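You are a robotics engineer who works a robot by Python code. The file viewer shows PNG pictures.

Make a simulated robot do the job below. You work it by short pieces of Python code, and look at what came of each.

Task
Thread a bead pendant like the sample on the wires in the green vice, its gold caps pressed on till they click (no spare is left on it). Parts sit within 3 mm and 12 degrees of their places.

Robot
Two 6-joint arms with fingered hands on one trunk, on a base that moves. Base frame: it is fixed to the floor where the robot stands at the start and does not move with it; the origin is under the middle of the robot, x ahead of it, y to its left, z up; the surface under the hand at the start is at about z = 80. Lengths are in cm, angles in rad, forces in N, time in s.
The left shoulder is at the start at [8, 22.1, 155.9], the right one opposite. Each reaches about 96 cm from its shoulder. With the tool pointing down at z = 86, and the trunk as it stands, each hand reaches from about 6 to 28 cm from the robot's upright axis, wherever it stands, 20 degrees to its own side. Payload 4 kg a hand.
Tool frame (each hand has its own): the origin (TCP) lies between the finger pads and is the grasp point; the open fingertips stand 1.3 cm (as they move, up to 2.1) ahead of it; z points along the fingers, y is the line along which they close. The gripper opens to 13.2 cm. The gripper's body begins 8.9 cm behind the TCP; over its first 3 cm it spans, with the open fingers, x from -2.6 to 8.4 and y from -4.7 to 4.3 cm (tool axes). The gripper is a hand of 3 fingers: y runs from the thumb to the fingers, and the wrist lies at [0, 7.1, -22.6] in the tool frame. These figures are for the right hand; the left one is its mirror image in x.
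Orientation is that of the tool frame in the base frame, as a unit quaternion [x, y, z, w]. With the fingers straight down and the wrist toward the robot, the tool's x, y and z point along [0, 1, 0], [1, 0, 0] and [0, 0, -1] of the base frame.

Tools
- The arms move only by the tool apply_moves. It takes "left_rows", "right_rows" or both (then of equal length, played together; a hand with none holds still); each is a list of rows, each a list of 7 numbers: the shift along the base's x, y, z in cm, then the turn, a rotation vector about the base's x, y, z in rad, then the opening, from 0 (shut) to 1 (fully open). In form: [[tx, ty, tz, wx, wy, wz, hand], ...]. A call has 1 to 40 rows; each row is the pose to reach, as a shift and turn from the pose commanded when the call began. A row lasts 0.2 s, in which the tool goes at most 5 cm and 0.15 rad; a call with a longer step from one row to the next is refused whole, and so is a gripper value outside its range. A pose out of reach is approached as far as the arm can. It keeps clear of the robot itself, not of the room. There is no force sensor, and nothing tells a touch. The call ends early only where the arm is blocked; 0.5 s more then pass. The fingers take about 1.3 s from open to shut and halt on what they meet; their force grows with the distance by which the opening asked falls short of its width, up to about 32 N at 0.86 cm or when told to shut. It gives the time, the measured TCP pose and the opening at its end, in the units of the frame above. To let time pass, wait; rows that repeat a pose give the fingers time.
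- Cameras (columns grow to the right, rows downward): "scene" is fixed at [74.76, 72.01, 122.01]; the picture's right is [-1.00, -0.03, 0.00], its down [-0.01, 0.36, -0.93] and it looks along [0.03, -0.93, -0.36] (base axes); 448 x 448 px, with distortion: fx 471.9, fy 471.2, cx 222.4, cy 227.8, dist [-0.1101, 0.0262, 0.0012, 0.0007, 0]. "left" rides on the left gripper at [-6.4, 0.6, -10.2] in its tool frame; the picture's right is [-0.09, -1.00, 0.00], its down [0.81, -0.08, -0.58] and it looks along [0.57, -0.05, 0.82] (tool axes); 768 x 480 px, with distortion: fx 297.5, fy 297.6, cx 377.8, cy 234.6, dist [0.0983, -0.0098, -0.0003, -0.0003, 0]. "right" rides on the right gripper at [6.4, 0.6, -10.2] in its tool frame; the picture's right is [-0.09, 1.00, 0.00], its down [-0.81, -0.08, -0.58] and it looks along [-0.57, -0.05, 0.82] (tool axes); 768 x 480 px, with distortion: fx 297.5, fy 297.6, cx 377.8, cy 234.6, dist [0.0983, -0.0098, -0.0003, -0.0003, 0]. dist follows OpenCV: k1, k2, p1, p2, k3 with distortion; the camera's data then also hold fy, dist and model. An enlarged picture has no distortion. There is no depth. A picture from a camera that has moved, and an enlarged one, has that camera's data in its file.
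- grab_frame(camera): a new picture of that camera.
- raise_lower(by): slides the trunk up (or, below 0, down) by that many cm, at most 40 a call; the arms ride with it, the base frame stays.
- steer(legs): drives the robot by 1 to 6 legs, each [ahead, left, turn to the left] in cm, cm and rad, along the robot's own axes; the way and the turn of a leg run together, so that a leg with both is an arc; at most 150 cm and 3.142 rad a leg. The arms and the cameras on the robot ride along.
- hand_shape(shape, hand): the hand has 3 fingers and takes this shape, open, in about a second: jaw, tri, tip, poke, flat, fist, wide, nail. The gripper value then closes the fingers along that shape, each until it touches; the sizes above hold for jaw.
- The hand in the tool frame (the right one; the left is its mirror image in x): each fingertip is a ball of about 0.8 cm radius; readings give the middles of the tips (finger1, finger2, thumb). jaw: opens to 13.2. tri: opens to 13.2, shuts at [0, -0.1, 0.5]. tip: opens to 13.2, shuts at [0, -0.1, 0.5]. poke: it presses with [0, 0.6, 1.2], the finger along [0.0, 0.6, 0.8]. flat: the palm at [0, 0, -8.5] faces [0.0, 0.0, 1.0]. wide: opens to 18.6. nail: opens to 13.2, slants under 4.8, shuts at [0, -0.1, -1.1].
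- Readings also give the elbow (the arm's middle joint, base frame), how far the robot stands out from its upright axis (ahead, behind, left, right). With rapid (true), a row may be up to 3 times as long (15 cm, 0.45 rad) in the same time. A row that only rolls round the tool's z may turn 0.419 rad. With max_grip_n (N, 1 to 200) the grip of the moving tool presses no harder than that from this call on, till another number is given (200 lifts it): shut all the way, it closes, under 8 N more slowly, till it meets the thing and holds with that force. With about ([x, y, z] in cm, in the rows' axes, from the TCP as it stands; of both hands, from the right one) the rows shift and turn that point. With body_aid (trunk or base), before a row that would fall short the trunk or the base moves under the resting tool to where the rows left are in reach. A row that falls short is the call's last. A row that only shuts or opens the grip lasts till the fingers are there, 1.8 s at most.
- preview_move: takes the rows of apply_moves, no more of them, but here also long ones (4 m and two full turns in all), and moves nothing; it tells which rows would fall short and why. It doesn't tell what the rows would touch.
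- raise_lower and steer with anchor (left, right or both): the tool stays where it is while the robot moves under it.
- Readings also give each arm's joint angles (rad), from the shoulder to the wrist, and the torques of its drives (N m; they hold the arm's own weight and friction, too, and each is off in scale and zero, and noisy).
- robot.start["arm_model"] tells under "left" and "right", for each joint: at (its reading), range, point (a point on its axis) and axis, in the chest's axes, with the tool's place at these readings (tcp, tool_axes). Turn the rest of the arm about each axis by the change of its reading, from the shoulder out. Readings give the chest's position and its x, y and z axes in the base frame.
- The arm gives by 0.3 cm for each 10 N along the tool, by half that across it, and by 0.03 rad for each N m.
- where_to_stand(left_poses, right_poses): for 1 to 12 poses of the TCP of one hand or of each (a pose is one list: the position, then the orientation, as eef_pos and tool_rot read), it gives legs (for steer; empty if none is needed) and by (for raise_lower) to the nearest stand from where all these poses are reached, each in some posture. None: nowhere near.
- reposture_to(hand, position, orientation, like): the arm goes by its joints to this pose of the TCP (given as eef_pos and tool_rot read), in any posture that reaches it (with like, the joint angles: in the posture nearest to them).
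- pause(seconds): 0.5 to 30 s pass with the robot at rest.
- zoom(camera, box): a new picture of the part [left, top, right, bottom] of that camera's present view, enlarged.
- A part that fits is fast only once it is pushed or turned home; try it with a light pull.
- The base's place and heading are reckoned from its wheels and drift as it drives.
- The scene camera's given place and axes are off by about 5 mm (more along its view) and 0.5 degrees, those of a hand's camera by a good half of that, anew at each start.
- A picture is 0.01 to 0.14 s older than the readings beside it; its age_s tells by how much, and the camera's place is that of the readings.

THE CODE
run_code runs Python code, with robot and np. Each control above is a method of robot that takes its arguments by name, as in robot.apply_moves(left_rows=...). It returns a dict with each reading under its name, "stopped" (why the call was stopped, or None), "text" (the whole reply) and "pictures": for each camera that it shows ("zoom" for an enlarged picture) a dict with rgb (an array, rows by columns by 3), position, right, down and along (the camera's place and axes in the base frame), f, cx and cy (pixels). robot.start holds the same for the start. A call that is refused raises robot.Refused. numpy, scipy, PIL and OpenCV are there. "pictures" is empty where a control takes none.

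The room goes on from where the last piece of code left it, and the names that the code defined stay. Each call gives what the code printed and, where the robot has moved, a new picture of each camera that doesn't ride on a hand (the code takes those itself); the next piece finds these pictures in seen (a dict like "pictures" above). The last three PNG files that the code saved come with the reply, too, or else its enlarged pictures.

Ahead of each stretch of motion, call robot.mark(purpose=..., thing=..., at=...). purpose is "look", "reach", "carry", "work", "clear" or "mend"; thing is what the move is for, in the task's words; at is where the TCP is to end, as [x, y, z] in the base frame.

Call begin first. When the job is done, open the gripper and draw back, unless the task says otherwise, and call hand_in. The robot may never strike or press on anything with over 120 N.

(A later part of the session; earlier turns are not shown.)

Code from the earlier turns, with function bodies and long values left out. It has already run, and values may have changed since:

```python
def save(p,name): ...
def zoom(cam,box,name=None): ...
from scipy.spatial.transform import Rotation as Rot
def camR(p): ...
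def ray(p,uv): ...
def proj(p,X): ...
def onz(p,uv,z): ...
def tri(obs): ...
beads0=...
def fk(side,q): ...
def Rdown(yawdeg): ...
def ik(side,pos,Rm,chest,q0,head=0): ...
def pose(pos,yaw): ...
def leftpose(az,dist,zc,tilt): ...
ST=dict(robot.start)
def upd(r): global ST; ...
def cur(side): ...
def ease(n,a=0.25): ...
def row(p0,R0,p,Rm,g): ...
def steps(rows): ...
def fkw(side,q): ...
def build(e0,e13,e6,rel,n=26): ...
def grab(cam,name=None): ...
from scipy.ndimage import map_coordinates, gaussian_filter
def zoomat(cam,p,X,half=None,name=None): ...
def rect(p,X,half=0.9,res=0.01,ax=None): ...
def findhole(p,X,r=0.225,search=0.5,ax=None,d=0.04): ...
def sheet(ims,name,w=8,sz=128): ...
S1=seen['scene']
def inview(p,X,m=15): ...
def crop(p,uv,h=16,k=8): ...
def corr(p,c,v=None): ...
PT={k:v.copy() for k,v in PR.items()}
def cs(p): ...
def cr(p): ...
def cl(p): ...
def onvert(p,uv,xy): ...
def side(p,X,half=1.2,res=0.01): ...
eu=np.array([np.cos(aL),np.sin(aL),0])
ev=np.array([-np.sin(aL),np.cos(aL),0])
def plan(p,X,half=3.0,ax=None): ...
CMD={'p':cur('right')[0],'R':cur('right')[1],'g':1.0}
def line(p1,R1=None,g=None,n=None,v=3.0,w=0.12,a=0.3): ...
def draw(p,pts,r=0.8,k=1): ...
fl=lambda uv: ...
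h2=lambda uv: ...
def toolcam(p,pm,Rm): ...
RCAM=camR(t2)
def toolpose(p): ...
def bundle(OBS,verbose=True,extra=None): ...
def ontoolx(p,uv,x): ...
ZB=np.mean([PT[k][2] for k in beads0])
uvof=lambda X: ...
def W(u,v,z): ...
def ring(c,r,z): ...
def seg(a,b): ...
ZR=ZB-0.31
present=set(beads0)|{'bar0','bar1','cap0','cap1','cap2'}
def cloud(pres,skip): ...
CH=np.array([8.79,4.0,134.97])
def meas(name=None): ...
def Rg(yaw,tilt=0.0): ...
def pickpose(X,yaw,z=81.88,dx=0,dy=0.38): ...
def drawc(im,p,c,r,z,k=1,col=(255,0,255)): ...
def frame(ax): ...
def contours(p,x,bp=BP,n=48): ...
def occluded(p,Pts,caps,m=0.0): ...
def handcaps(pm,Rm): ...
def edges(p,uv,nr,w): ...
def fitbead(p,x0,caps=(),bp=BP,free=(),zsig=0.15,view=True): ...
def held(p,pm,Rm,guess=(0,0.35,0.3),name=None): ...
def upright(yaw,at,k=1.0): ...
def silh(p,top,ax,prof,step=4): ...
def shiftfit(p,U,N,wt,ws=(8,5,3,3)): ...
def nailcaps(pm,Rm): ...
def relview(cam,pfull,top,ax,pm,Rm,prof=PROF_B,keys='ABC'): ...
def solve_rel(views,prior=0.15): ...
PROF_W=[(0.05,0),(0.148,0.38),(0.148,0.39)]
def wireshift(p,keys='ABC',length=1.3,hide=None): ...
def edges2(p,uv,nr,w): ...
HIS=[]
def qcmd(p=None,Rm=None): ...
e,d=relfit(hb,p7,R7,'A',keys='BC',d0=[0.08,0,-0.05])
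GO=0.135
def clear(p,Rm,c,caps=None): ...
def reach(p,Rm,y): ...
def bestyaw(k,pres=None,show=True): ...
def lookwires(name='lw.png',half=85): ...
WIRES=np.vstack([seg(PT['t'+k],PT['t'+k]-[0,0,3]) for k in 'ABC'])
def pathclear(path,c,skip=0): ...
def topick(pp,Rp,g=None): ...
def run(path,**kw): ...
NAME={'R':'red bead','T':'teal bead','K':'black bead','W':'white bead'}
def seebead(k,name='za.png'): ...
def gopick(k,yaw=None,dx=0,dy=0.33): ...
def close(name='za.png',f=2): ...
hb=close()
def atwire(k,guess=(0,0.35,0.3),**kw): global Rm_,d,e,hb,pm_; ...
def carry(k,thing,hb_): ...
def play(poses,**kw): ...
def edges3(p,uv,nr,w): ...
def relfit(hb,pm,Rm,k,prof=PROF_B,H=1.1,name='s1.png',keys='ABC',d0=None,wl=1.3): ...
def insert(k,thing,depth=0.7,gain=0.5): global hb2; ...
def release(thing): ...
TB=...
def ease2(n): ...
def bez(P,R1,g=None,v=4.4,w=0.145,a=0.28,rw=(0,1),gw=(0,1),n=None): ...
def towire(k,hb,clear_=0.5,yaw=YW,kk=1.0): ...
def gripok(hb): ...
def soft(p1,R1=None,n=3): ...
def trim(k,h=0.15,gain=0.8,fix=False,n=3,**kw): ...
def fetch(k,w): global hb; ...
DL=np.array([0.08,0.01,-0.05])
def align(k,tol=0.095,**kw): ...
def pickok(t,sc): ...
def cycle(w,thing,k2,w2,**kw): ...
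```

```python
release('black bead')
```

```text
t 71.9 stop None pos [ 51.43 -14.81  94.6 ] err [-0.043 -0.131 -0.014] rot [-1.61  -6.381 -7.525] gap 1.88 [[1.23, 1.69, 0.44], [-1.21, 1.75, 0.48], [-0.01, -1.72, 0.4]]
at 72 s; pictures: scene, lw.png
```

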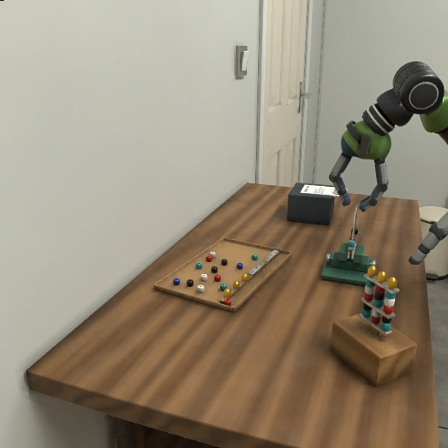

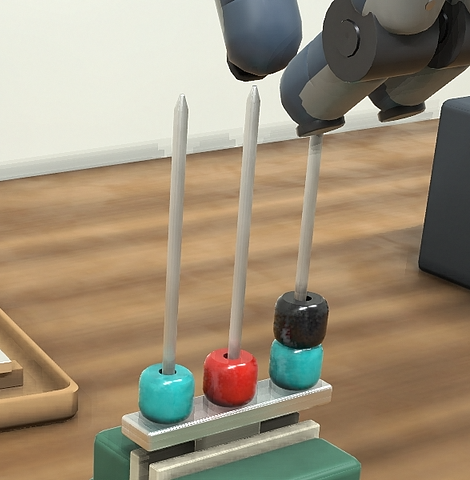

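```python
WB=np.array([0.04,-0.11,0.0])
def expect():
    bias=HIS[-1][4]; x=e.copy(); x[:2]+=0.55*(WB-bias)[:2]; return x
def trim(k,h=0.15,gain=1.0,fix=False,n=3,**kw):
    R1=CMD['R']; ax=Rm_@hb['ax']; v=np.cross(ax,[0,0,1.])
    if fix or np.linalg.norm(v)>0.075: R1=Rot.from_rotvec(v*0.8).as_matrix()@R1; print('  tilt fix',np.degrees(v))
    x=expect(); tg=CMD['p']+CMD['R']@hb['bot']-R1@hb['bot']-x*[gain,gain,1]+[0,0,h]; e0=e.copy()
    play(soft(tg,R1,n=n)); atwire(k,guess=hb['top'],**kw); print('  asked',-x[:2]*gain,'got',(e-e0)[:2])
def align(k,tol=0.1,**kw):
    for i in range(4):
        if np.linalg.norm(e[:2])<tol and e[2]<0.3: return True
        if np.linalg.norm(d-DL)>0.32: print('FIT DOUBTFUL'); return False
        big=np.linalg.norm(e[:2])
        trim(k,0.13 if e[2]>0.3 else max(0.04,min(e[2],0.13) if big>0.16 else e[2]-0.08),gain=1.0,n=3 if e[2]>0.3 else 1,**kw)
    return np.linalg.norm(e[:2])<tol
def insert(k,thing,depth=0.7,gain=1.0):
    global hb2
    tg=CMD['p']-expect()*[gain,gain,1]-[0,0,depth]
    robot.mark(purpose='carry',thing=thing,at=tg.tolist()); play(line(tg,n=4))
    p,pm,Rm=meas(); hb2=held(p,pm,Rm,hb['top']); 
    mv=np.linalg.norm((hb2['top']-hb['top'])@RCAM[:2].T); ok=mv<0.13 and np.linalg.norm(hb2['ax']-hb['ax'])<0.2
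    print('  moved in grip',round(mv,3),'ok',ok)
    if not ok: relfit(hb2,pm,Rm,k)
    return ok
def cycle(w,thing,k2,w2,**kw):
    if align(w) and insert(w,thing):
        release(thing)
        if k2:
            t,sc=gopick(k2,**kw)
            if pickok(t,sc): return fetch(k2,w2)
            print('PICK NOT OK')
t,sc=gopick('W1')
if pickok(t,sc): fetch('W1','B')
```

```text
W1 yaw 130 clear 0.38
  rows 15 wire clr [0.706 0.866 2.007 4.557 7.219] tray clr [0.749 0.406 0.35  0.349]
t 75.3 stop None pos [ 77.21 -20.65  81.78] err [-0.218  0.038 -0.02 ] rot [-2.391 -5.128 -8.451] gap 1.9 [[1.23, 1.69, 0.44], [-1.21, 1.75, 0.48], [-0.04, -1.71, 0.4]]
  cam pose [ 77.348 -20.685  81.796] err [-0.08   0.002 -0.004] rot [ 0.023 -4.84  -5.624]
  bead in tool [-0.222  0.265  0.196] score 0.01 vs map [0.075 0.235 0.   ]
at 75 s; pictures: scene, za.png
```

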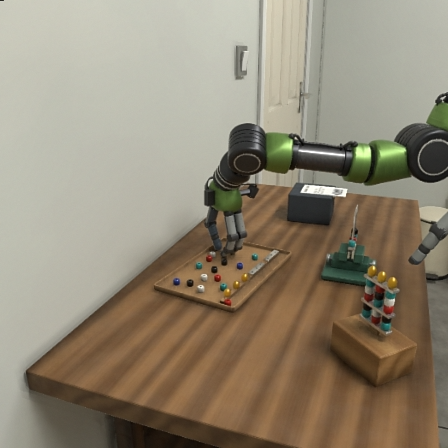

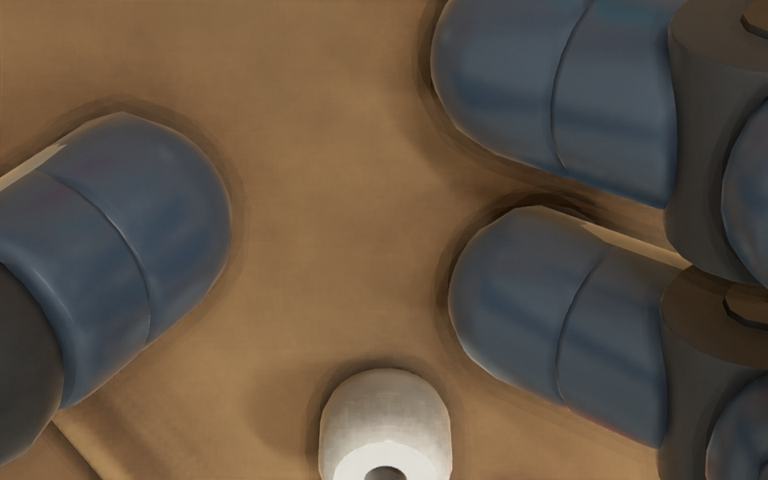

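```python
p,pm,Rm=meas('r7.png')
X=findhole(cr(zoomat('right',p,pm+Rm@[-3,0.4,0.2])),np.r_[(pm+Rm@[-3,0.4,0.2])[:2],ZB],r=0.205,search=1.0,d=0.035); print('W1',X[0],X[2],uvof(X[0]),Rm.T@(X[0]-pm))
PT['W1']=X[0]+[0.06,-0.03,0]
def survey(keys=None,search=0.5):
    ims=[]
    for k in keys or sorted(k for k in present if k in beads0):
        z=cs(zoomat('scene',S1,PT[k])); Xn,uv,sc,v=findhole(z,PT[k],r=0.205,search=search,d=0.05); ims.append(v); print(k,(Xn-PT[k])[:2],round(sc,2),end=' | ')
    print(); return ims
ims=survey()
zt=zoom('scene',[150,200,300,350],'zt.png')
```

```text
cam pose [ 77.348 -20.685  81.796] err [-0.08   0.002 -0.004] rot [ 0.023 -4.84  -5.624]
W1 [ 79.538 -18.687  81.603] 0.6977077126502991 [-16.355 -12.495] [-2.96   0.141  0.204]
B1 [-0.015  0.005] 0.77 | B2 [-0.025  0.005] 1.02 | K2 [-0.015  0.025] 1.11 | K3 [-0.015  0.005] 1.23 | K4 [-0.005 -0.015] 1.56 | R2 [-0.025  0.015] 0.77 | R3 [-0.015  0.005] 0.89 | R4 [-0.005 -0.005] 0.98 | T3 [-0.005  0.005] 0.93 | T4 [-0.015  0.005] 0.96 | T5 [-0.015  0.005] 0.99 | W1 [-0.005  0.105] 0.72 | W2 [-0.025  0.015] 0.59 | W3 [-0.015 -0.005] 0.61 |
at 75 s; pictures: r7.png, zt.png
```

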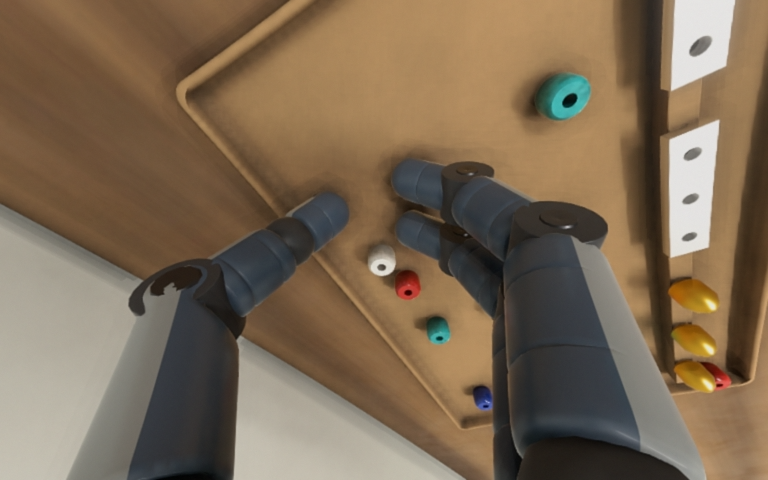

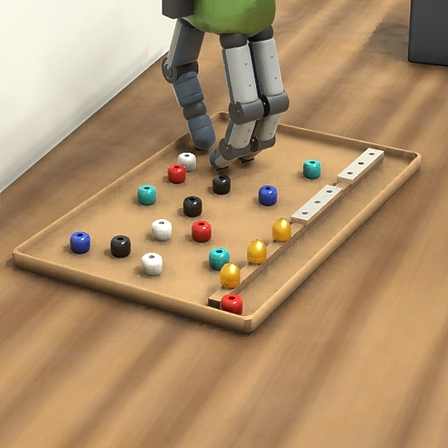

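```python
PT['W1']=PT['W1']+[0.01,0.09,0]
def table(k,pres,ys=range(60,181,10),dx=0,dy=0.33):
    c=cloud(pres,k); out=[]
    for y in ys:
        p,Rm=pickpose(PT[k],y,81.85,dx,dy); out.append('%5.2f%s'%(clear(p,Rm,c),' ' if reach(p,Rm,y) else '*'))
    print(k,''.join(out))
print('  ',''.join('%5d '%y for y in range(60,181,10)))
table('W1',present); table('R2',present); table('W1',present-{'R2'}); table('R2',present-{'W1'}); table('W3',present); table('R2',present-{'K2'}); table('R2',present-{'K2','T4'}); table('T4',present-{'K2','K3','R2','W2'})
```

```text
60    70    80    90   100   110   120   130   140   150   160   170   180 
W1 -0.54*-0.23*-0.34 -0.65 -0.69 -0.47 -0.68 -0.73 -0.70 -0.72 -0.72 -0.68 -0.59*
R2 -0.86*-0.51*-0.63*-0.81 -0.57 -0.23 -0.17 -0.33 -0.42 -0.46 -0.45 -0.38 -0.33*
W1 -0.04* 0.20* 0.48  0.22 -0.07 -0.32 -0.51 -0.65 -0.70 -0.72 -0.72 -0.68 -0.59*
R2  0.34* 0.58* 0.42* 0.34  0.29  0.03 -0.17 -0.33 -0.42 -0.46 -0.45 -0.38 -0.26*
W3  0.38* 0.32* 0.23* 0.18* 0.18*-0.05*-0.31 -0.44 -0.39 -0.21  0.08  0.42  0.67 
R2 -0.86*-0.51*-0.63*-0.81 -0.57 -0.23 -0.17 -0.33 -0.42 -0.46 -0.45 -0.38 -0.33*
R2 -0.86*-0.51*-0.63*-0.81 -0.57 -0.23 -0.17 -0.33 -0.42 -0.46 -0.45 -0.38 -0.33*
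T4  0.33* 0.58* 0.85* 0.58* 0.28* 0.02 -0.18 -0.33 -0.42 -0.47 -0.45 -0.39 -0.27*
at 75 s; pictures: none, as the robot has not moved
```

```python
def search(k,pres,ys,dxs=(-0.2,-0.1,0,0.1,0.2),dys=np.arange(-0.1,0.81,0.1),z=81.85,qmin=0.2):
    c=np.vstack([cloud(pres,k),ring(PT[k],0.64,ZB-0.25),ring(PT[k],0.5,ZB)]); out=[]
    for y in ys:
        b=max((clear(*pickpose(PT[k],y,z,dx,dy),c),dx,dy) for dx in dxs for dy in dys)
        p,Rm=pickpose(PT[k],y,z,b[1],b[2]); q,e_,_=ik('right',p,Rm,CH,[-0.2,0.5,0,1.1,-0.5,-1.3,-np.radians(y-20)])
        print(k,y,np.round(b,2),'elbow %.2f wrist %.2f e %.2f'%(q[3],q[5],e_))
print(uvof(PT['W1']),uvof(PT['R2']))
search('W1',present,[66,70,73,76,80],dys=np.arange(0.3,0.91,0.05))
search('R2',present,[110,115,120,125,130,150,160])
search('T5',present-{'R3','W2','W3','K3'},[55,60,65,70,75,80,160,165,170,175],dxs=np.arange(-0.4,0.41,0.1))
```

```text
[-16.269 -12.53 ] [-14.231 -12.151]
W1 66 [-0.04 -0.2   0.7 ] elbow 0.21 wrist -1.61 e 0.55
W1 70 [ 0.01 -0.1   0.7 ] elbow 0.21 wrist -1.57 e 0.32
W1 73 [0.05 0.   0.8 ] elbow 0.21 wrist -1.55 e 0.14
W1 76 [0.02 0.1  0.7 ] elbow 0.21 wrist -1.52 e 0.01
W1 80 [-0.04  0.2   0.7 ] elbow 0.39 wrist -1.55 e 0.00
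R2 110 [-0.05  0.2   0.2 ] elbow 0.75 wrist -1.38 e 0.00
R2 115 [0.05 0.2  0.  ] elbow 0.81 wrist -1.35 e 0.00
R2 120 [-0.03  0.2   0.  ] elbow 0.86 wrist -1.31 e 0.00
R2 125 [-0.1  0.2  0. ] elbow 0.90 wrist -1.27 e 0.00
R2 130 [-0.1 -0.1  0.1] elbow 0.95 wrist -1.23 e 0.00
R2 150 [-0.09 -0.2  -0.1 ] elbow 1.08 wrist -1.08 e 0.00
R2 160 [-0.06  0.2  -0.1 ] elbow 1.10 wrist -1.03 e 0.00
T5 55 [0.31 0.4  0.1 ] elbow 0.21 wrist -1.78 e 1.82
T5 60 [0.31 0.4  0.1 ] elbow 0.21 wrist -1.75 e 1.55
T5 65 [0.16 0.4  0.3 ] elbow 0.21 wrist -1.72 e 1.16
T5 70 [0.05 0.4  0.4 ] elbow 0.21 wrist -1.68 e 0.81
T5 75 [-0.02  0.4   0.5 ] elbow 0.21 wrist -1.65 e 0.44
T5 80 [-0.08  0.4   0.6 ] elbow 0.21 wrist -1.61 e 0.06
T5 160 [-0.16 -0.2   0.8 ] elbow 1.13 wrist -1.12 e 0.00
T5 165 [-0.17 -0.2   0.8 ] elbow 1.15 wrist -1.08 e 0.00
T5 170 [-0.23 -0.1   0.8 ] elbow 1.16 wrist -1.05 e 0.00
T5 175 [-0.31 -0.    0.8 ] elbow 1.17 wrist -1.03 e 0.00
at 75 s; pictures: none, as the robot has not moved
```

```python
def gopick(k,yaw=None,dx=0,dy=0.33,hop=False):
    z=cs(zoomat('scene',S1,PT[k])); Xn,uv,sc,v=findhole(z,PT[k],r=0.205,search=0.4,d=0.05)
    assert sc>0.4 and np.linalg.norm(Xn-PT[k])<0.15,('bead not at its place',Xn-PT[k],sc)
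    yaw=yaw or bestyaw(k)[0]; pp,Rp=pickpose(PT[k]+TB,yaw,81.80,dx,dy); c=CMD['p']
    path=bez([c+[0,0,3],c+[0,0,7],pp+[0,0,8],pp+[0,0,4.5],pp+[0,0,2.5],pp],Rp,g=GO,rw=(0.12,0.85),v=3.6) if hop else topick(pp,Rp,GO)
    print('  rows',len(path),'wire clr',pathclear(path,WIRES)[:4],'tray clr',pathclear(path,cloud(present,None))[[0,1,2,-6,-5,-4,-3,-2,-1]])
    robot.mark(purpose='reach',thing=NAME[k[0]],at=pp.tolist()); run(path)
    return seebead(k)
t,sc=gopick('W3',172,hop=True)
if pickok(t,sc): fetch('W3','B')
```

```text
rows 12 wire clr [9 9 9 9] tray clr [0.55  1.201 2.545 3.268 1.897 0.808 0.395 0.353 0.355]
t 78.0 stop None pos [81.21 -3.28 81.79] err [-0.021 -0.085 -0.01 ] rot [-0.197 -2.821 -0.47 ] gap 1.9 [[1.23, 1.69, 0.44], [-1.21, 1.75, 0.48], [-0.04, -1.71, 0.4]]
  cam pose [81.253 -3.25  81.85 ] err [ 0.022 -0.055  0.05 ] rot [-0.406 -1.902  0.144]
  bead in tool [-0.017  0.209  0.248] score 0.63 vs map [0.085 0.085 0.   ]
t 79.6 stop None pos [81.23 -3.26 81.79] err [-0.001 -0.065 -0.01 ] rot [-0.197 -2.821 -0.47 ] gap 0.4 [[1.21, 0.95, 0.54], [-1.27, 0.85, 0.54], [0.01, -1.18, 0.38]]
  cam pose [81.281 -3.234 81.845] err [ 0.049 -0.04   0.045] rot [ 0.084 -2.801  0.46 ]
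  held top [0.016 0.278 0.241] axis [ 0.034 -0.043 -0.998] bottom [-0.022  0.326  1.34 ] world tilt deg [ 2.037 -2.304]
  rows 16 wire clr [2.136 1.789 1.41  1.224 1.189]
t 83.1 stop None pos [ 51.91 -12.8   95.89] err [-0.121  0.162  0.104] rot [-1.059 -6.397 -5.885] gap 0.0 [[1.24, 0.57, 0.62], [-1.22, 0.38, 0.53], [-0.05, -0.62, 0.39]]
  cam pose [ 51.829 -12.934  95.955] err [-0.201  0.028  0.169] rot [-0.332 -5.175 -4.156]
  held top [ 0.438  0.097 -0.101] axis [-0.24  -0.079 -0.968] bottom [0.702 0.184 0.964] world tilt deg [ 6.939 14.752]
  delta [-0.124 -0.504 -0.006] bottom-tip [-0.446 -1.104  1.099] n [0, 40] wire shift [  3.362 -33.653]
  bias [-0.324 -0.475  0.162]
at 83 s; pictures: scene, za.png, s0.png, s1.png
```

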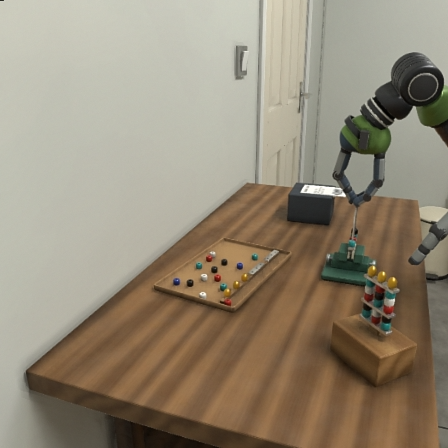

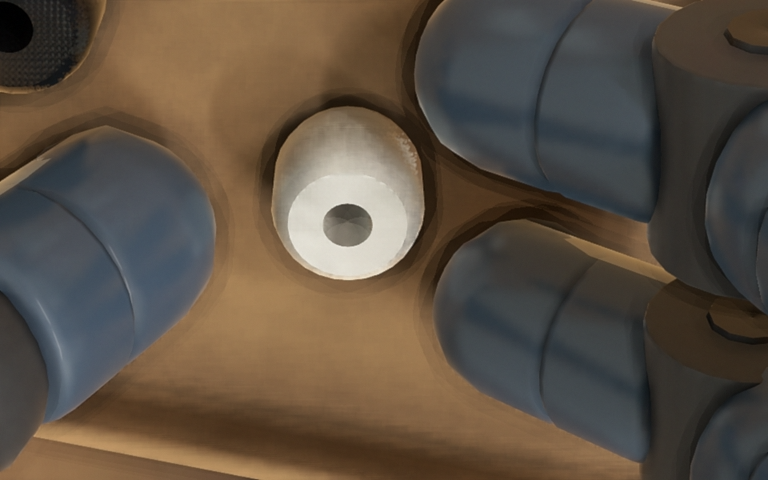

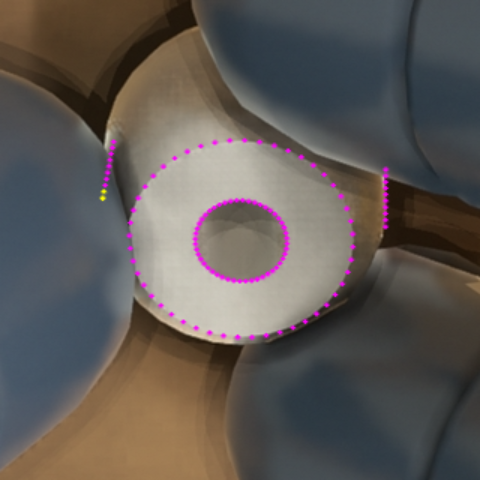

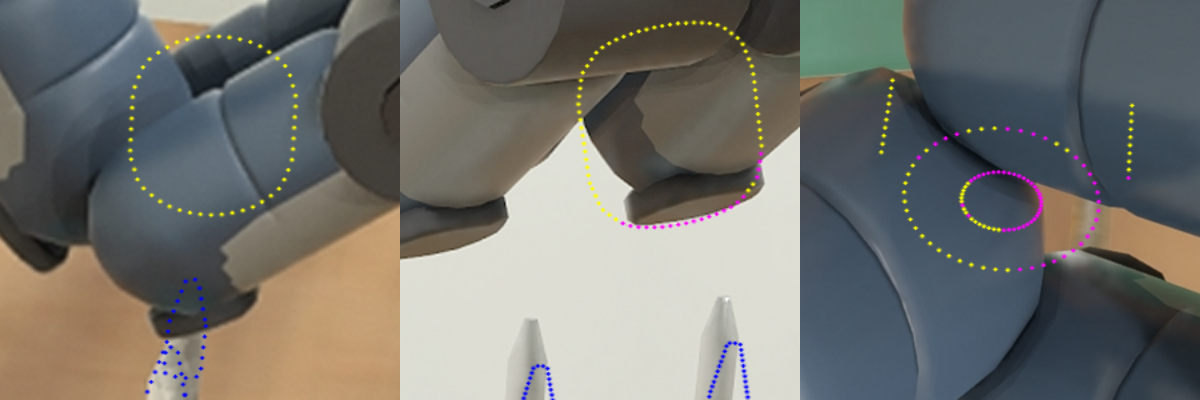

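```python
HIS.pop(); present.add('W3')
zt3=zoom('scene',[170,258,245,333],'zt.png')
p,pm,Rm=meas('r7.png')
lf=grab('left','l7.png')
```

```text
cam pose [ 51.829 -12.934  95.955] err [-0.201  0.028  0.169] rot [-0.332 -5.175 -4.156]
at 83 s; pictures: zt.png, r7.png, l7.png
```

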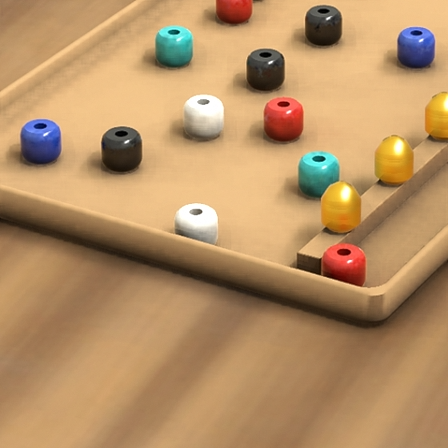

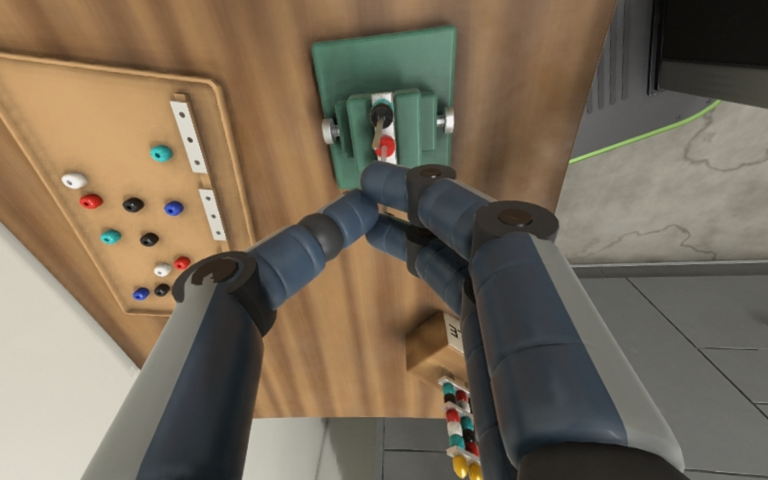

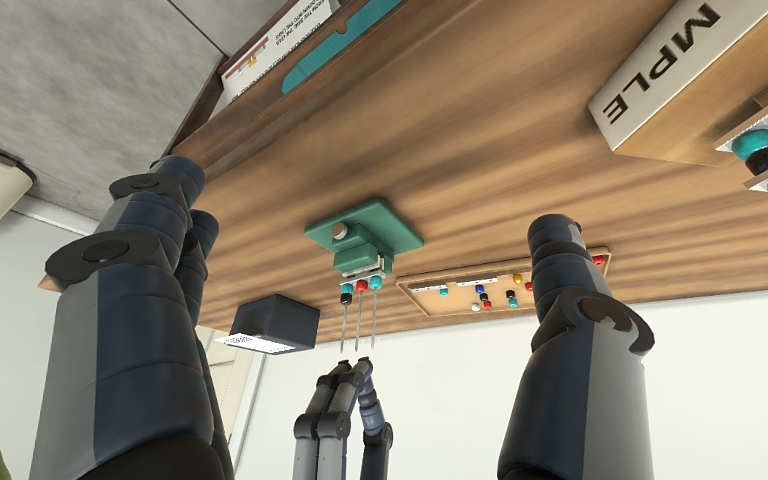

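```python
X=onz(cs(zt3),(196,212),ZB); Xn,uv,sc,v=findhole(cs(zt3),X,r=0.205,search=0.4,d=0.05); PT['W3']=Xn+[0.015,0,0]; print(PT['W3'],uvof(PT['W3']),sc)
Xc=PT['W3'].copy(); Xc[2]=ZR
z6=zoomat('scene',S1,PT['W3'])
sheet([plan(cs(z6),Xc)],'s1.png',w=1,sz=481)
search('W3',present,[150,160,165,170,175,180],dxs=np.arange(-0.7,0.01,0.1),dys=np.arange(-0.3,0.5,0.1))
table('W2',present); table('W2',present-{'K3'}); table('W2',present-{'K3','K2'});table('K3',present)
```

```text
[80.387 -0.646 81.603] [ 0.067 -4.976] 0.6441736817359924
W3 150 [-0.42 -0.7   0.4 ] elbow 0.83 wrist -1.11 e 0.00
W3 160 [-0.12 -0.7  -0.2 ] elbow 0.92 wrist -1.06 e 0.00
W3 165 [ 0.05 -0.7  -0.2 ] elbow 0.95 wrist -1.02 e 0.00
W3 170 [ 0.19 -0.7  -0.1 ] elbow 0.96 wrist -0.99 e 0.00
W3 175 [ 0.13 -0.7  -0.2 ] elbow 0.98 wrist -0.97 e 0.00
W3 180 [ 0.01 -0.7  -0.2 ] elbow 0.99 wrist -0.95 e 0.00
W2  0.01*-0.14*-0.13*-0.02* 0.15*-0.15 -0.42 -0.64 -0.72 -0.67 -0.48 -0.19  0.04 
W2  0.01*-0.14*-0.13*-0.02* 0.15*-0.15 -0.42 -0.64 -0.72 -0.67 -0.48 -0.19  0.04 
W2  0.01*-0.14*-0.13*-0.02* 0.15*-0.15 -0.42 -0.64 -0.72 -0.67 -0.48 -0.19  0.04 
K3  0.21* 0.12* 0.15  0.33  0.41  0.43  0.20  0.11  0.09 -0.03  0.00  0.18  0.46*
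at 83 s; pictures: s1.png
```

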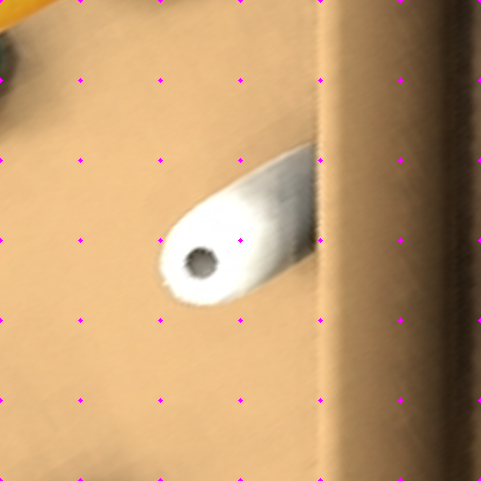

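```python
print(clear(*pickpose(PT['W3'],171,81.88,-0.62,0.0),cloud(present,'W3')))
pp,Rp=pickpose(PT['W3']+[-0.06,0.04,0],171,81.88,-0.62,0.0)
path=topick(pp,Rp,GO); print(pathclear(path,WIRES)[:4],pathclear(path,cloud(present,None))[-6:])
robot.mark(purpose='mend',thing='white bead',at=pp.tolist()); run(path)
t,sc=seebead('W3'); zb=zoomat('scene',S1,PT['W3']+[0,0,0.5],half=25,name='zb.png')
```

```text
0.11160524095884294
[1.289 1.806 2.844 4.085] [2.467 1.216 0.493 0.172 0.11  0.105]
t 86.9 stop None pos [80.08 -1.31 81.74] err [-0.15  -0.092 -0.14 ] rot [ 1.077 -4.339 -7.09 ] gap 1.89 [[1.22, 1.6, 0.56], [-1.2, 1.7, 0.5], [0.02, -1.79, 0.38]]
  cam pose [80.105 -1.549 81.934] err [-0.125 -0.33   0.054] rot [ 0.49  -0.86  -6.748]
  bead in tool [-0.88  -0.064  0.332] score 0.84 vs map [-0.075 -0.045  0.   ]
at 87 s; pictures: scene, za.png, zb.png
```

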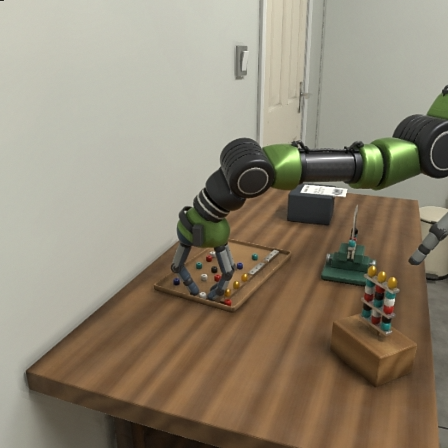

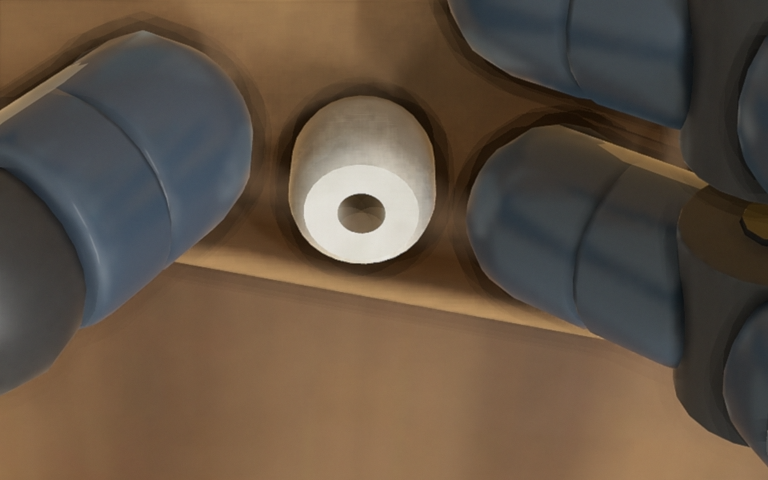

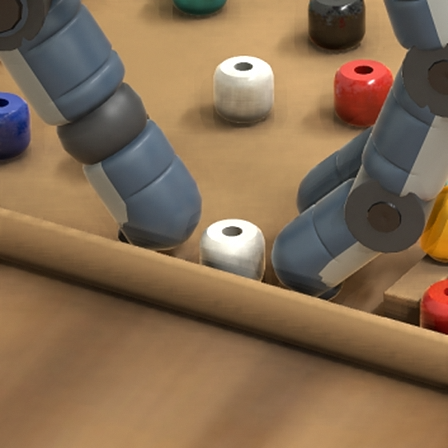

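```python
play(soft(CMD['p']+CMD['R']@[-0.27,-0.03,0],n=2)); t,sc=seebead('W3')
```

```text
t 87.5 stop None pos [80.34 -1.15 81.74] err [ 0.038 -0.194 -0.14 ] rot [-1.52  -1.298 -7.09 ] gap 1.77 [[1.22, 1.6, 0.56], [-1.22, 1.62, 0.49], [0.02, -1.79, 0.38]]
  cam pose [80.336 -1.122 81.936] err [ 0.034 -0.165  0.056] rot [ 0.198 -2.868 -6.894]
  bead in tool [-0.612 -0.015  0.334] score 0.81 vs map [0.065 0.125 0.   ]
at 87 s; pictures: scene, za.png
```

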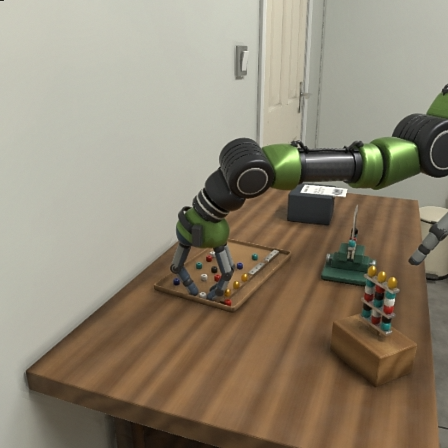

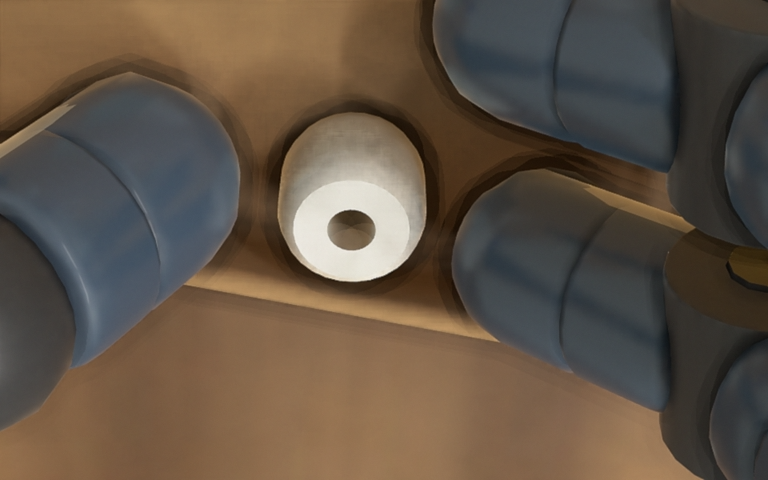

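```python
play([(CMD['p'],CMD['R'],0.0)],max_grip_n=2); p,pm,Rm=meas(); hb=held(p,pm,Rm,(-0.6,0,0.28),name='s0.png')
za=zoomat('right',p,PT['W3'],half=80,name='za.png'); zb=zoomat('scene',S1,PT['W3']+[0,0,0.5],half=25,name='zb.png')
```

```text
t 88.5 stop None pos [80.33 -1.14 81.75] err [ 0.028 -0.184 -0.13 ] rot [ 1.298 -1.52  -7.09 ] gap 0.49 [[1.27, 0.75, 0.58], [-1.22, 1.24, 0.44], [-0.07, -1.28, 0.4]]
  cam pose [80.324 -1.116 81.948] err [ 0.022 -0.159  0.068] rot [ 0.718 -1.952 -6.424]
  held top [-0.508  0.066  0.194] axis [-0.009 -0.006 -1.   ] bottom [-0.497  0.073  1.294] world tilt deg [0.294 0.438]
at 89 s; pictures: scene, s0.png, za.png, zb.png
```

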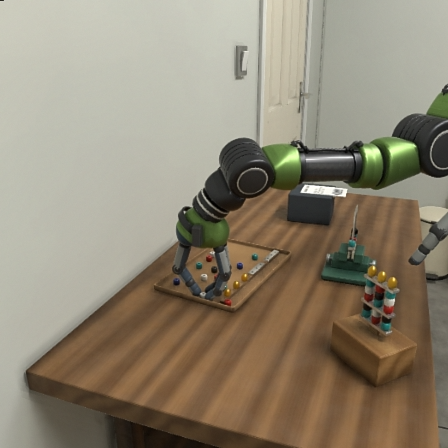

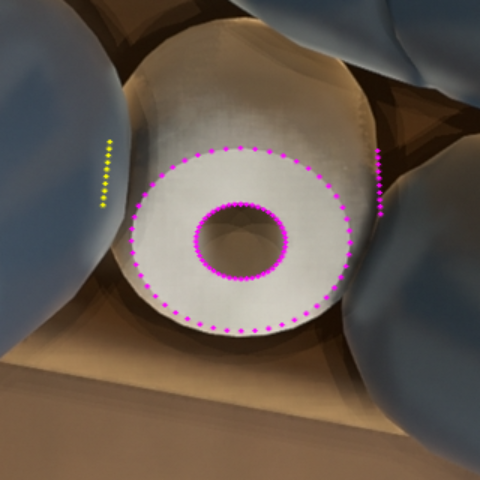

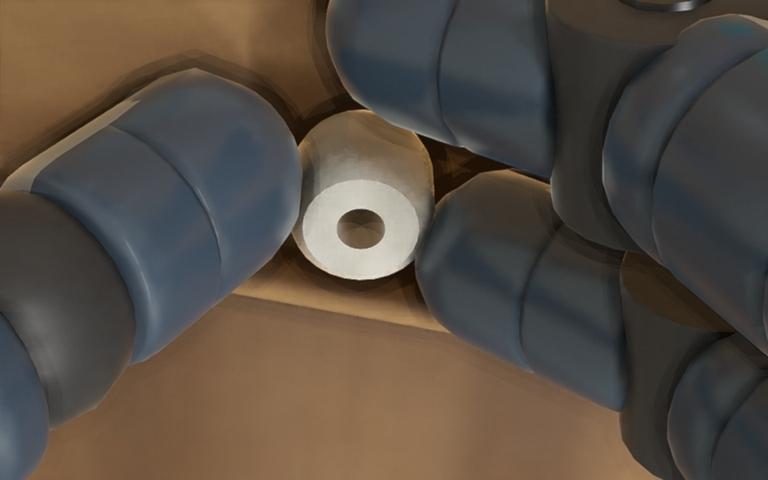

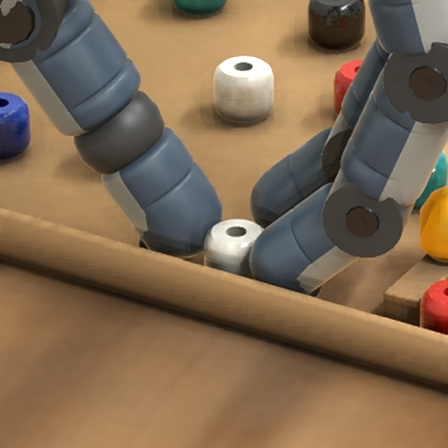

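```python
dv=-1.25*eu-0.4*ev; c=CMD['p'].copy(); R_=CMD['R']
robot.mark(purpose='mend',thing='white bead',at=(c+dv).tolist())
play([(c+[0,0,0.1]+dv*0.08,R_,0),(c+[0,0,0.16]+dv*0.35,R_,0),(c+[0,0,0.16]+dv*0.7,R_,0),(c+[0,0,0.08]+dv*0.95,R_,0),(c+dv,R_,0)])
p,pm,Rm=meas(); hb=held(p,pm,Rm,(-0.55,0,0.28),name='s0.png')
if hb['ax'][2]<-0.97:
    play([(CMD['p'],R_,GO)]); PT['W3']=PT['W3']+dv; t,sc=seebead('W3')
    print(clear(CMD['p']+R_@[t[0],t[1]-0.33,0]+[0.05,-0.15,0],R_,cloud(present,'W3')))
```

```text
t 90.0 stop None pos [80.04 -2.25 81.87] err [-0.044  0.001 -0.01 ] rot [ 1.298 -1.52  -7.09 ] gap 0.47 [[1.2, 0.55, 0.51], [-1.22, 1.24, 0.44], [0.04, -1.09, 0.38]]
  cam pose [79.986 -2.389 81.808] err [-0.098 -0.138 -0.072] rot [-0.57  -1.258 -6.278]
  held top [-0.509  0.114  0.206] axis [-0.009 -0.004 -1.   ] bottom [-0.498  0.118  1.306] world tilt deg [0.241 0.53 ]
t 91.1 stop None pos [80.06 -2.25 81.87] err [-0.024  0.001 -0.01 ] rot [ 1.298 -1.52  -7.09 ] gap 1.74 [[1.16, 1.54, 0.56], [-1.16, 1.73, 0.54], [-0.01, -1.78, 0.39]]
  cam pose [79.996 -2.391 81.817] err [-0.088 -0.14  -0.063] rot [-0.788 -1.202 -6.383]
  bead in tool [-0.496  0.104  0.214] score 0.8 vs map [-0.195  0.055  0.   ]
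0.3873836555546353
at 91 s; pictures: scene, s0.png, za.png
```

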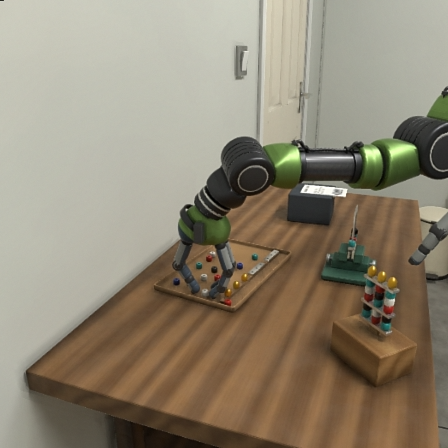

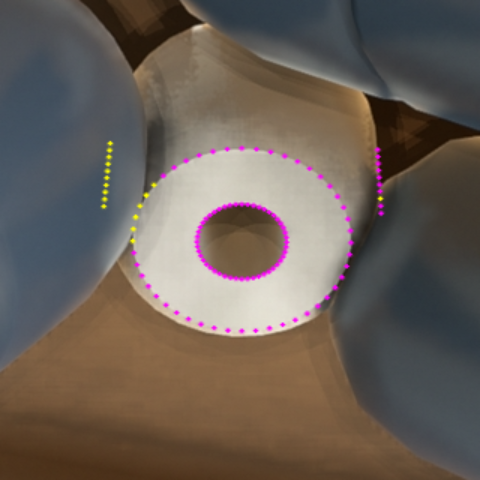

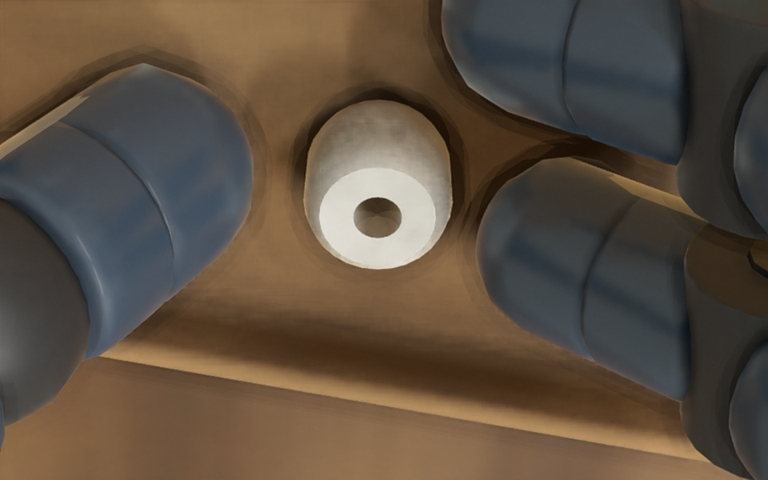

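```python
def ydist(): f=np.array(ST['right_fingertips']); return (f[0,1]+f[1,1])/2-f[2,1]
def carry(k,thing,hb_,**kw):
    c=CMD['p'].copy(); pre=[(c+[0,0,h],CMD['R'],CMD['g']) for h in (0.08,0.22)]
    CMD['p']=pre[-1][0]; path,p1=towire(k,hb_,**kw); CMD['p']=c; path=pre+path
    print('  rows',len(path),'wire clr',pathclear(path,WIRES)[-5:])
    robot.mark(purpose='carry',thing=thing,at=p1.tolist()); run(path)
    if ydist()<1.4: print('EMPTY'); return False
    atwire(k); return True
def fetch(k,w):
    global hb
    hb=close('s0.png'); print('  ydist',round(ydist(),2))
    if ydist()>1.99 and gripok(hb):
        play([(CMD['p']+[0,0,0.07],CMD['R'],0),(CMD['p']+[0,0,0.12],CMD['R'],0)]); p,pm,Rm=meas(); hb=held(p,pm,Rm,name='s0.png'); print('  ydist',round(ydist(),2))
    if gripok(hb) and ydist()<=2.0:
        present.discard(k); s_=(0.25-hb['top'][2]); hb['bot']=hb['bot']+s_*np.array([-0.6,0,1])+[0,0.03,0]
        return carry(w,NAME[k[0]],hb)
    print('GRIP NOT OK'); return False
robot.mark(purpose='reach',thing='white bead',at=CMD['p'].tolist())
play(soft(CMD['p']+CMD['R']@[t[0]*0.95,t[1]-0.38,0.0],n=3)); t,sc=seebead('W3')
if pickok(t,sc): fetch('W3','B')
```

```text
t 92.2 stop None pos [80.46 -1.81 81.89] err [0.03  0.019 0.01 ] rot [ 1.298 -1.52  -7.09 ] gap 1.8 [[1.16, 1.54, 0.56], [-1.16, 1.73, 0.54], [-0.01, -1.78, 0.39]]
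  cam pose [80.407 -1.929 81.898] err [-0.023 -0.1    0.018] rot [ 1.228 -0.103 -5.2  ]
  bead in tool [-0.027  0.413  0.295] score 0.74 vs map [-0.165  0.105  0.   ]
t 93.0 stop None pos [80.35 -1.89 81.88] err [-0.08  -0.061  0.   ] rot [ 1.077 -4.339 -7.09 ] gap 0.02 [[1.19, 1.01, 0.6], [-1.14, 0.74, 0.63], [0.05, -1.1, 0.48]]
  cam pose [80.576 -1.848 81.932] err [ 0.146 -0.02   0.052] rot [ 2.617 -3.488 -7.542]
  held top [0.154 0.237 0.158] axis [ 0.012 -0.112 -0.994] bottom [0.141 0.36  1.251] world tilt deg [ 6.05  -1.866]
  ydist 1.98
  rows 18 wire clr [2.058 1.698 1.326 1.146 1.113]
t 97.4 stop None pos [ 51.96 -13.01  95.88] err [-0.044 -0.155  0.1  ] rot [-0.765 -2.9   -2.027] gap 0.01 [[1.19, 1.01, 0.6], [-1.24, 0.85, 0.65], [0.03, -0.99, 0.49]]
  cam pose [ 51.874 -13.02   95.889] err [-0.13  -0.164  0.11 ] rot [ 0.378 -2.71  -0.192]
  held top [0.073 0.22  0.298] axis [ 0.052 -0.166 -0.985] bottom [0.016 0.402 1.382] world tilt deg [ 2.082 -3.203]
  delta [0.265 0.236 0.036] bottom-tip [0.113 0.25  0.605] n [14, 7] wire shift [  4.283 -33.005]
  bias [0.139 0.072 0.145]
at 97 s; pictures: scene, za.png, s0.png, s1.png
```

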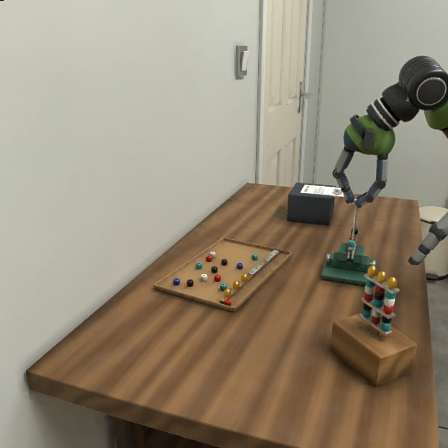

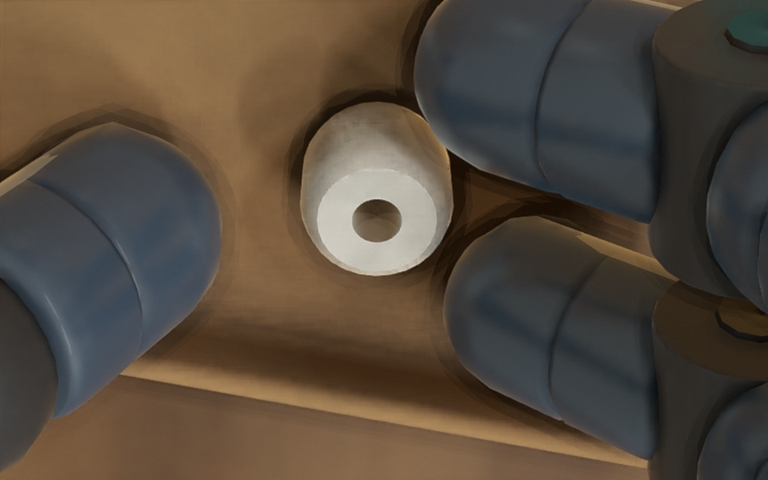

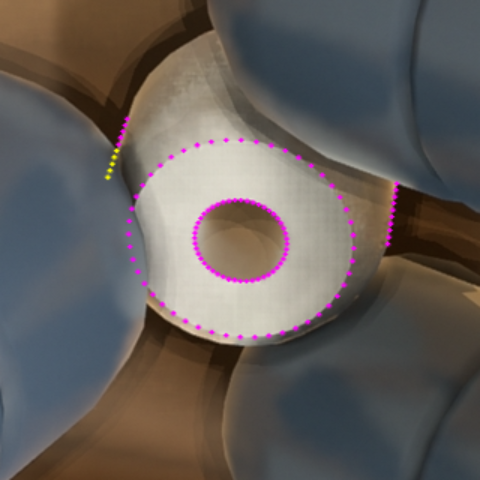

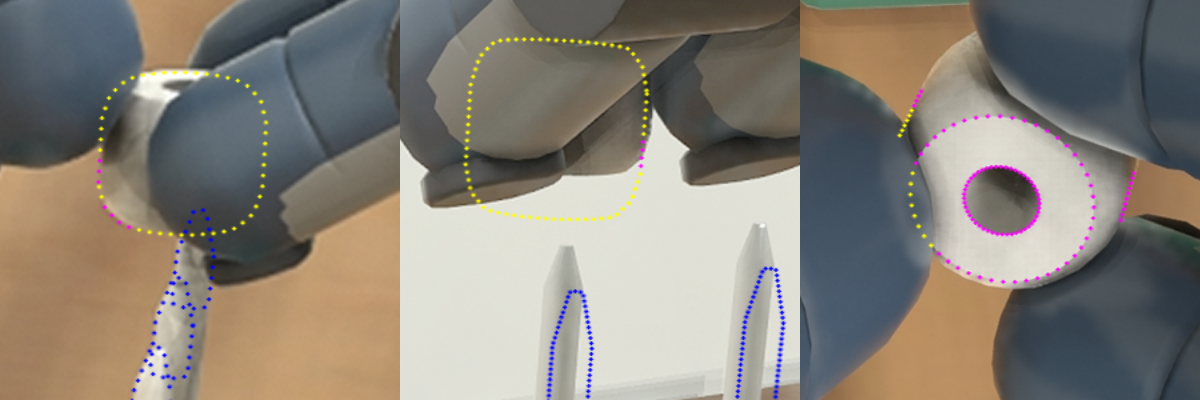

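```python
def wireshift(p,keys='ABC',length=1.3,hide=None):
    Us=[];Ns=[];Ws=[]
    for k in keys:
        U,N,X=silh(p,PT['t'+k],[0,0,1],PROF_W+[(0.148,length)],step=2); m=X[:,2]>PT['t'+k][2]-length+0.02; c=U.mean(0); N*=np.sign(((U-c)*N).sum(1))[:,None]
        w=np.where(X[:,2]>PT['t'+k][2]-0.02,5.0,np.where(X[:,2]>PT['t'+k][2]-0.38,2.0,1.0)); Us.append(U[m]);Ns.append(N[m]);Ws.append(w[m])
    U=np.vstack(Us);N=np.vstack(Ns);Wt=np.concatenate(Ws); I=gaussian_filter(p['rgb'].astype(np.float32).mean(2),1.0)
    sm=lambda Q:map_coordinates(I,[Q[:,1],Q[:,0]],order=1,mode='nearest')
    def score(dd): return (Wt*np.tanh((sm(U+dd+1.5*N)-sm(U+dd-1.5*N))/25)).sum()
    G=[(a,b) for a in range(-16,17,1) for b in range(-14,17,2)]; d0=np.array(max(G,key=lambda g:score(np.array(g))),float)
    G=[d0+[a,b] for a in np.arange(-1,1.1,0.25) for b in np.arange(-2,2.1,0.5)]; d0=max(G,key=score)
    return d0,U+d0
HIS.pop(); atwire('B'); print(ST['left_eef_pos'],ST['left_joint angles'],ST['chest position'])
```

```text
cam pose [ 51.874 -13.02   95.889] err [-0.13  -0.164  0.11 ] rot [ 0.378 -2.71  -0.192]
  held top [0.088 0.222 0.271] axis [ 0.043 -0.164 -0.986] bottom [0.041 0.402 1.355] world tilt deg [ 2.139 -2.674]
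  delta [ 0.231  0.06  -0.049] bottom-tip [0.069 0.051 0.546] n [12, 32] wire shift [11.25  3.5 ]
  bias [ 0.105 -0.104  0.06 ]
[40.98, 4.34, 93.05] [-0.915, -0.295, 0.0, 2.468, -0.661, -1.691, -1.772] [8.63, 3.97, 134.88]
at 97 s; pictures: s1.png
```

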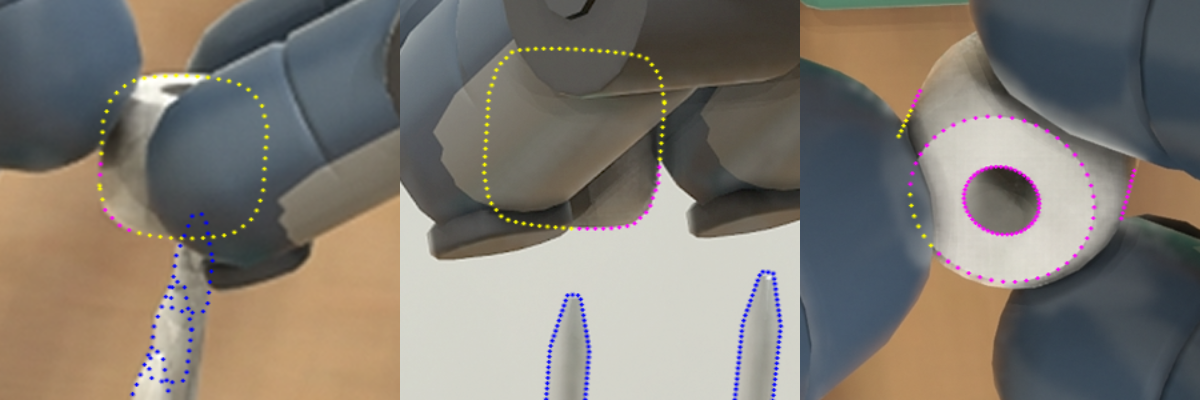

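```python
DL=np.array([0.1,0.02,-0.05]); ZP=81.85
def gopick(k,yaw=None,dx=0,dy=0.36,hop=False):
    z=cs(zoomat('scene',S1,PT[k])); Xn,uv,sc,v=findhole(z,PT[k],r=0.205,search=0.4,d=0.05)
    assert sc>0.4 and np.linalg.norm(Xn-PT[k])<0.15,('bead not at its place',Xn-PT[k],sc)
    yaw=yaw or bestyaw(k)[0]; pp,Rp=pickpose(PT[k]+TB,yaw,ZP,dx,dy); c=CMD['p']
    path=bez([c+[0,0,3],c+[0,0,7],pp+[0,0,8],pp+[0,0,4.5],pp+[0,0,2.5],pp],Rp,g=GO,rw=(0.12,0.85),v=3.6) if hop else topick(pp,Rp,GO)
    print('  rows',len(path),'wire clr',pathclear(path,WIRES)[:4],'tray clr',pathclear(path,cloud(present,None))[[-6,-5,-4,-3,-2,-1]])
    robot.mark(purpose='reach',thing=NAME[k[0]],at=pp.tolist()); run(path)
    return seebead(k)
TB=np.array([-0.02,0.13,0])
cycle('B','white bead','K2','C',yaw=100)
```

```text
t 98.2 stop None pos [ 51.9  -13.05  95.56] err [-0.071 -0.147  0.196] rot [-0.765 -2.9   -2.027] gap 0.01 [[1.19, 1.01, 0.6], [-1.24, 0.85, 0.65], [0.03, -0.99, 0.49]]
  cam pose [ 51.772 -12.957  95.538] err [-0.199 -0.053  0.174] rot [-1.667 -2.62  -1.87 ]
  held top [0.113 0.224 0.229] axis [ 0.033 -0.162 -0.986] bottom [0.076 0.403 1.314] world tilt deg [ 2.219 -2.017]
  delta [ 0.281 -0.12  -0.109] bottom-tip [ 0.001 -0.099  0.176] n [9, 30] wire shift [11.  -0.5]
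  bias [ 0.086 -0.176  0.065]
  asked [-0.033 -0.048] got [-0.068 -0.151]
t 99.5 stop None pos [ 51.98 -12.87  94.45] err [-0.016 -0.03  -0.037] rot [-0.863 -2.958 -0.858] gap 0.12 [[1.23, 0.93, 0.44], [-1.24, 0.85, 0.65], [0.03, -0.99, 0.49]]
  cam pose [ 52.025 -12.903  94.764] err [ 0.03  -0.064  0.276] rot [-1.559 -1.261 -1.292]
  held top [0.092 0.199 0.212] axis [-0.047 -0.222 -0.974] bottom [0.144 0.444 1.283] world tilt deg [7.109 1.243]
  moved in grip 0.037 ok True
t 100.7 stop None pos [ 51.98 -12.88  94.42] err [-0.016 -0.04  -0.067] rot [-0.765 -2.9   -2.027] gap 1.56 [[1.2, 1.7, 0.45], [-1.27, 1.7, 0.59], [0.01, -1.8, 0.47]]
  rows 16 wire clr [0.734 0.772 1.533 3.54 ] tray clr [2.5   1.26  0.625 0.39  0.313 0.3  ]
t 104.1 stop None pos [ 77.13 -15.34  81.97] err [ 0.077 -0.114  0.12 ] rot [-3.812 -2.342 -2.269] gap 1.86 [[1.2, 1.7, 0.45], [-1.27, 1.7, 0.59], [0.02, -1.81, 0.43]]
  cam pose [ 77.191 -15.32   82.018] err [ 0.138 -0.094  0.168] rot [-7.023 -0.249 -2.936]
  bead in tool [0.051 0.381 0.413] score 1.09 vs map [0.065 0.045 0.   ]
t 105.4 stop None pos [ 77.12 -15.34  81.97] err [ 0.067 -0.114  0.12 ] rot [-3.812 -2.342 -2.269] gap 0.22 [[1.18, 0.76, 0.61], [-1.21, 0.82, 0.52], [-0.03, -1.16, 0.47]]
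  cam pose [ 77.18  -15.319  82.008] err [ 0.127 -0.093  0.158] rot [-7.017 -0.139 -2.814]
  held top [0.055 0.163 0.333] axis [-0.002 -0.012 -1.   ] bottom [0.057 0.177 1.433] world tilt deg [ 0.221 -0.265]
  ydist 1.95
  rows 17 wire clr [2.347 2.015 1.634 1.452 1.418]
t 109.2 stop None pos [ 52.4  -11.13  95.67] err [-0.154 -0.094 -0.087] rot [-1.863 -2.983 -4.402] gap 0.0 [[1.19, 0.44, 0.56], [-1.2, 0.42, 0.6], [-0.12, -0.76, 0.44]]
EMPTY
at 109 s; pictures: scene, lw.png, za.png, s0.png
```

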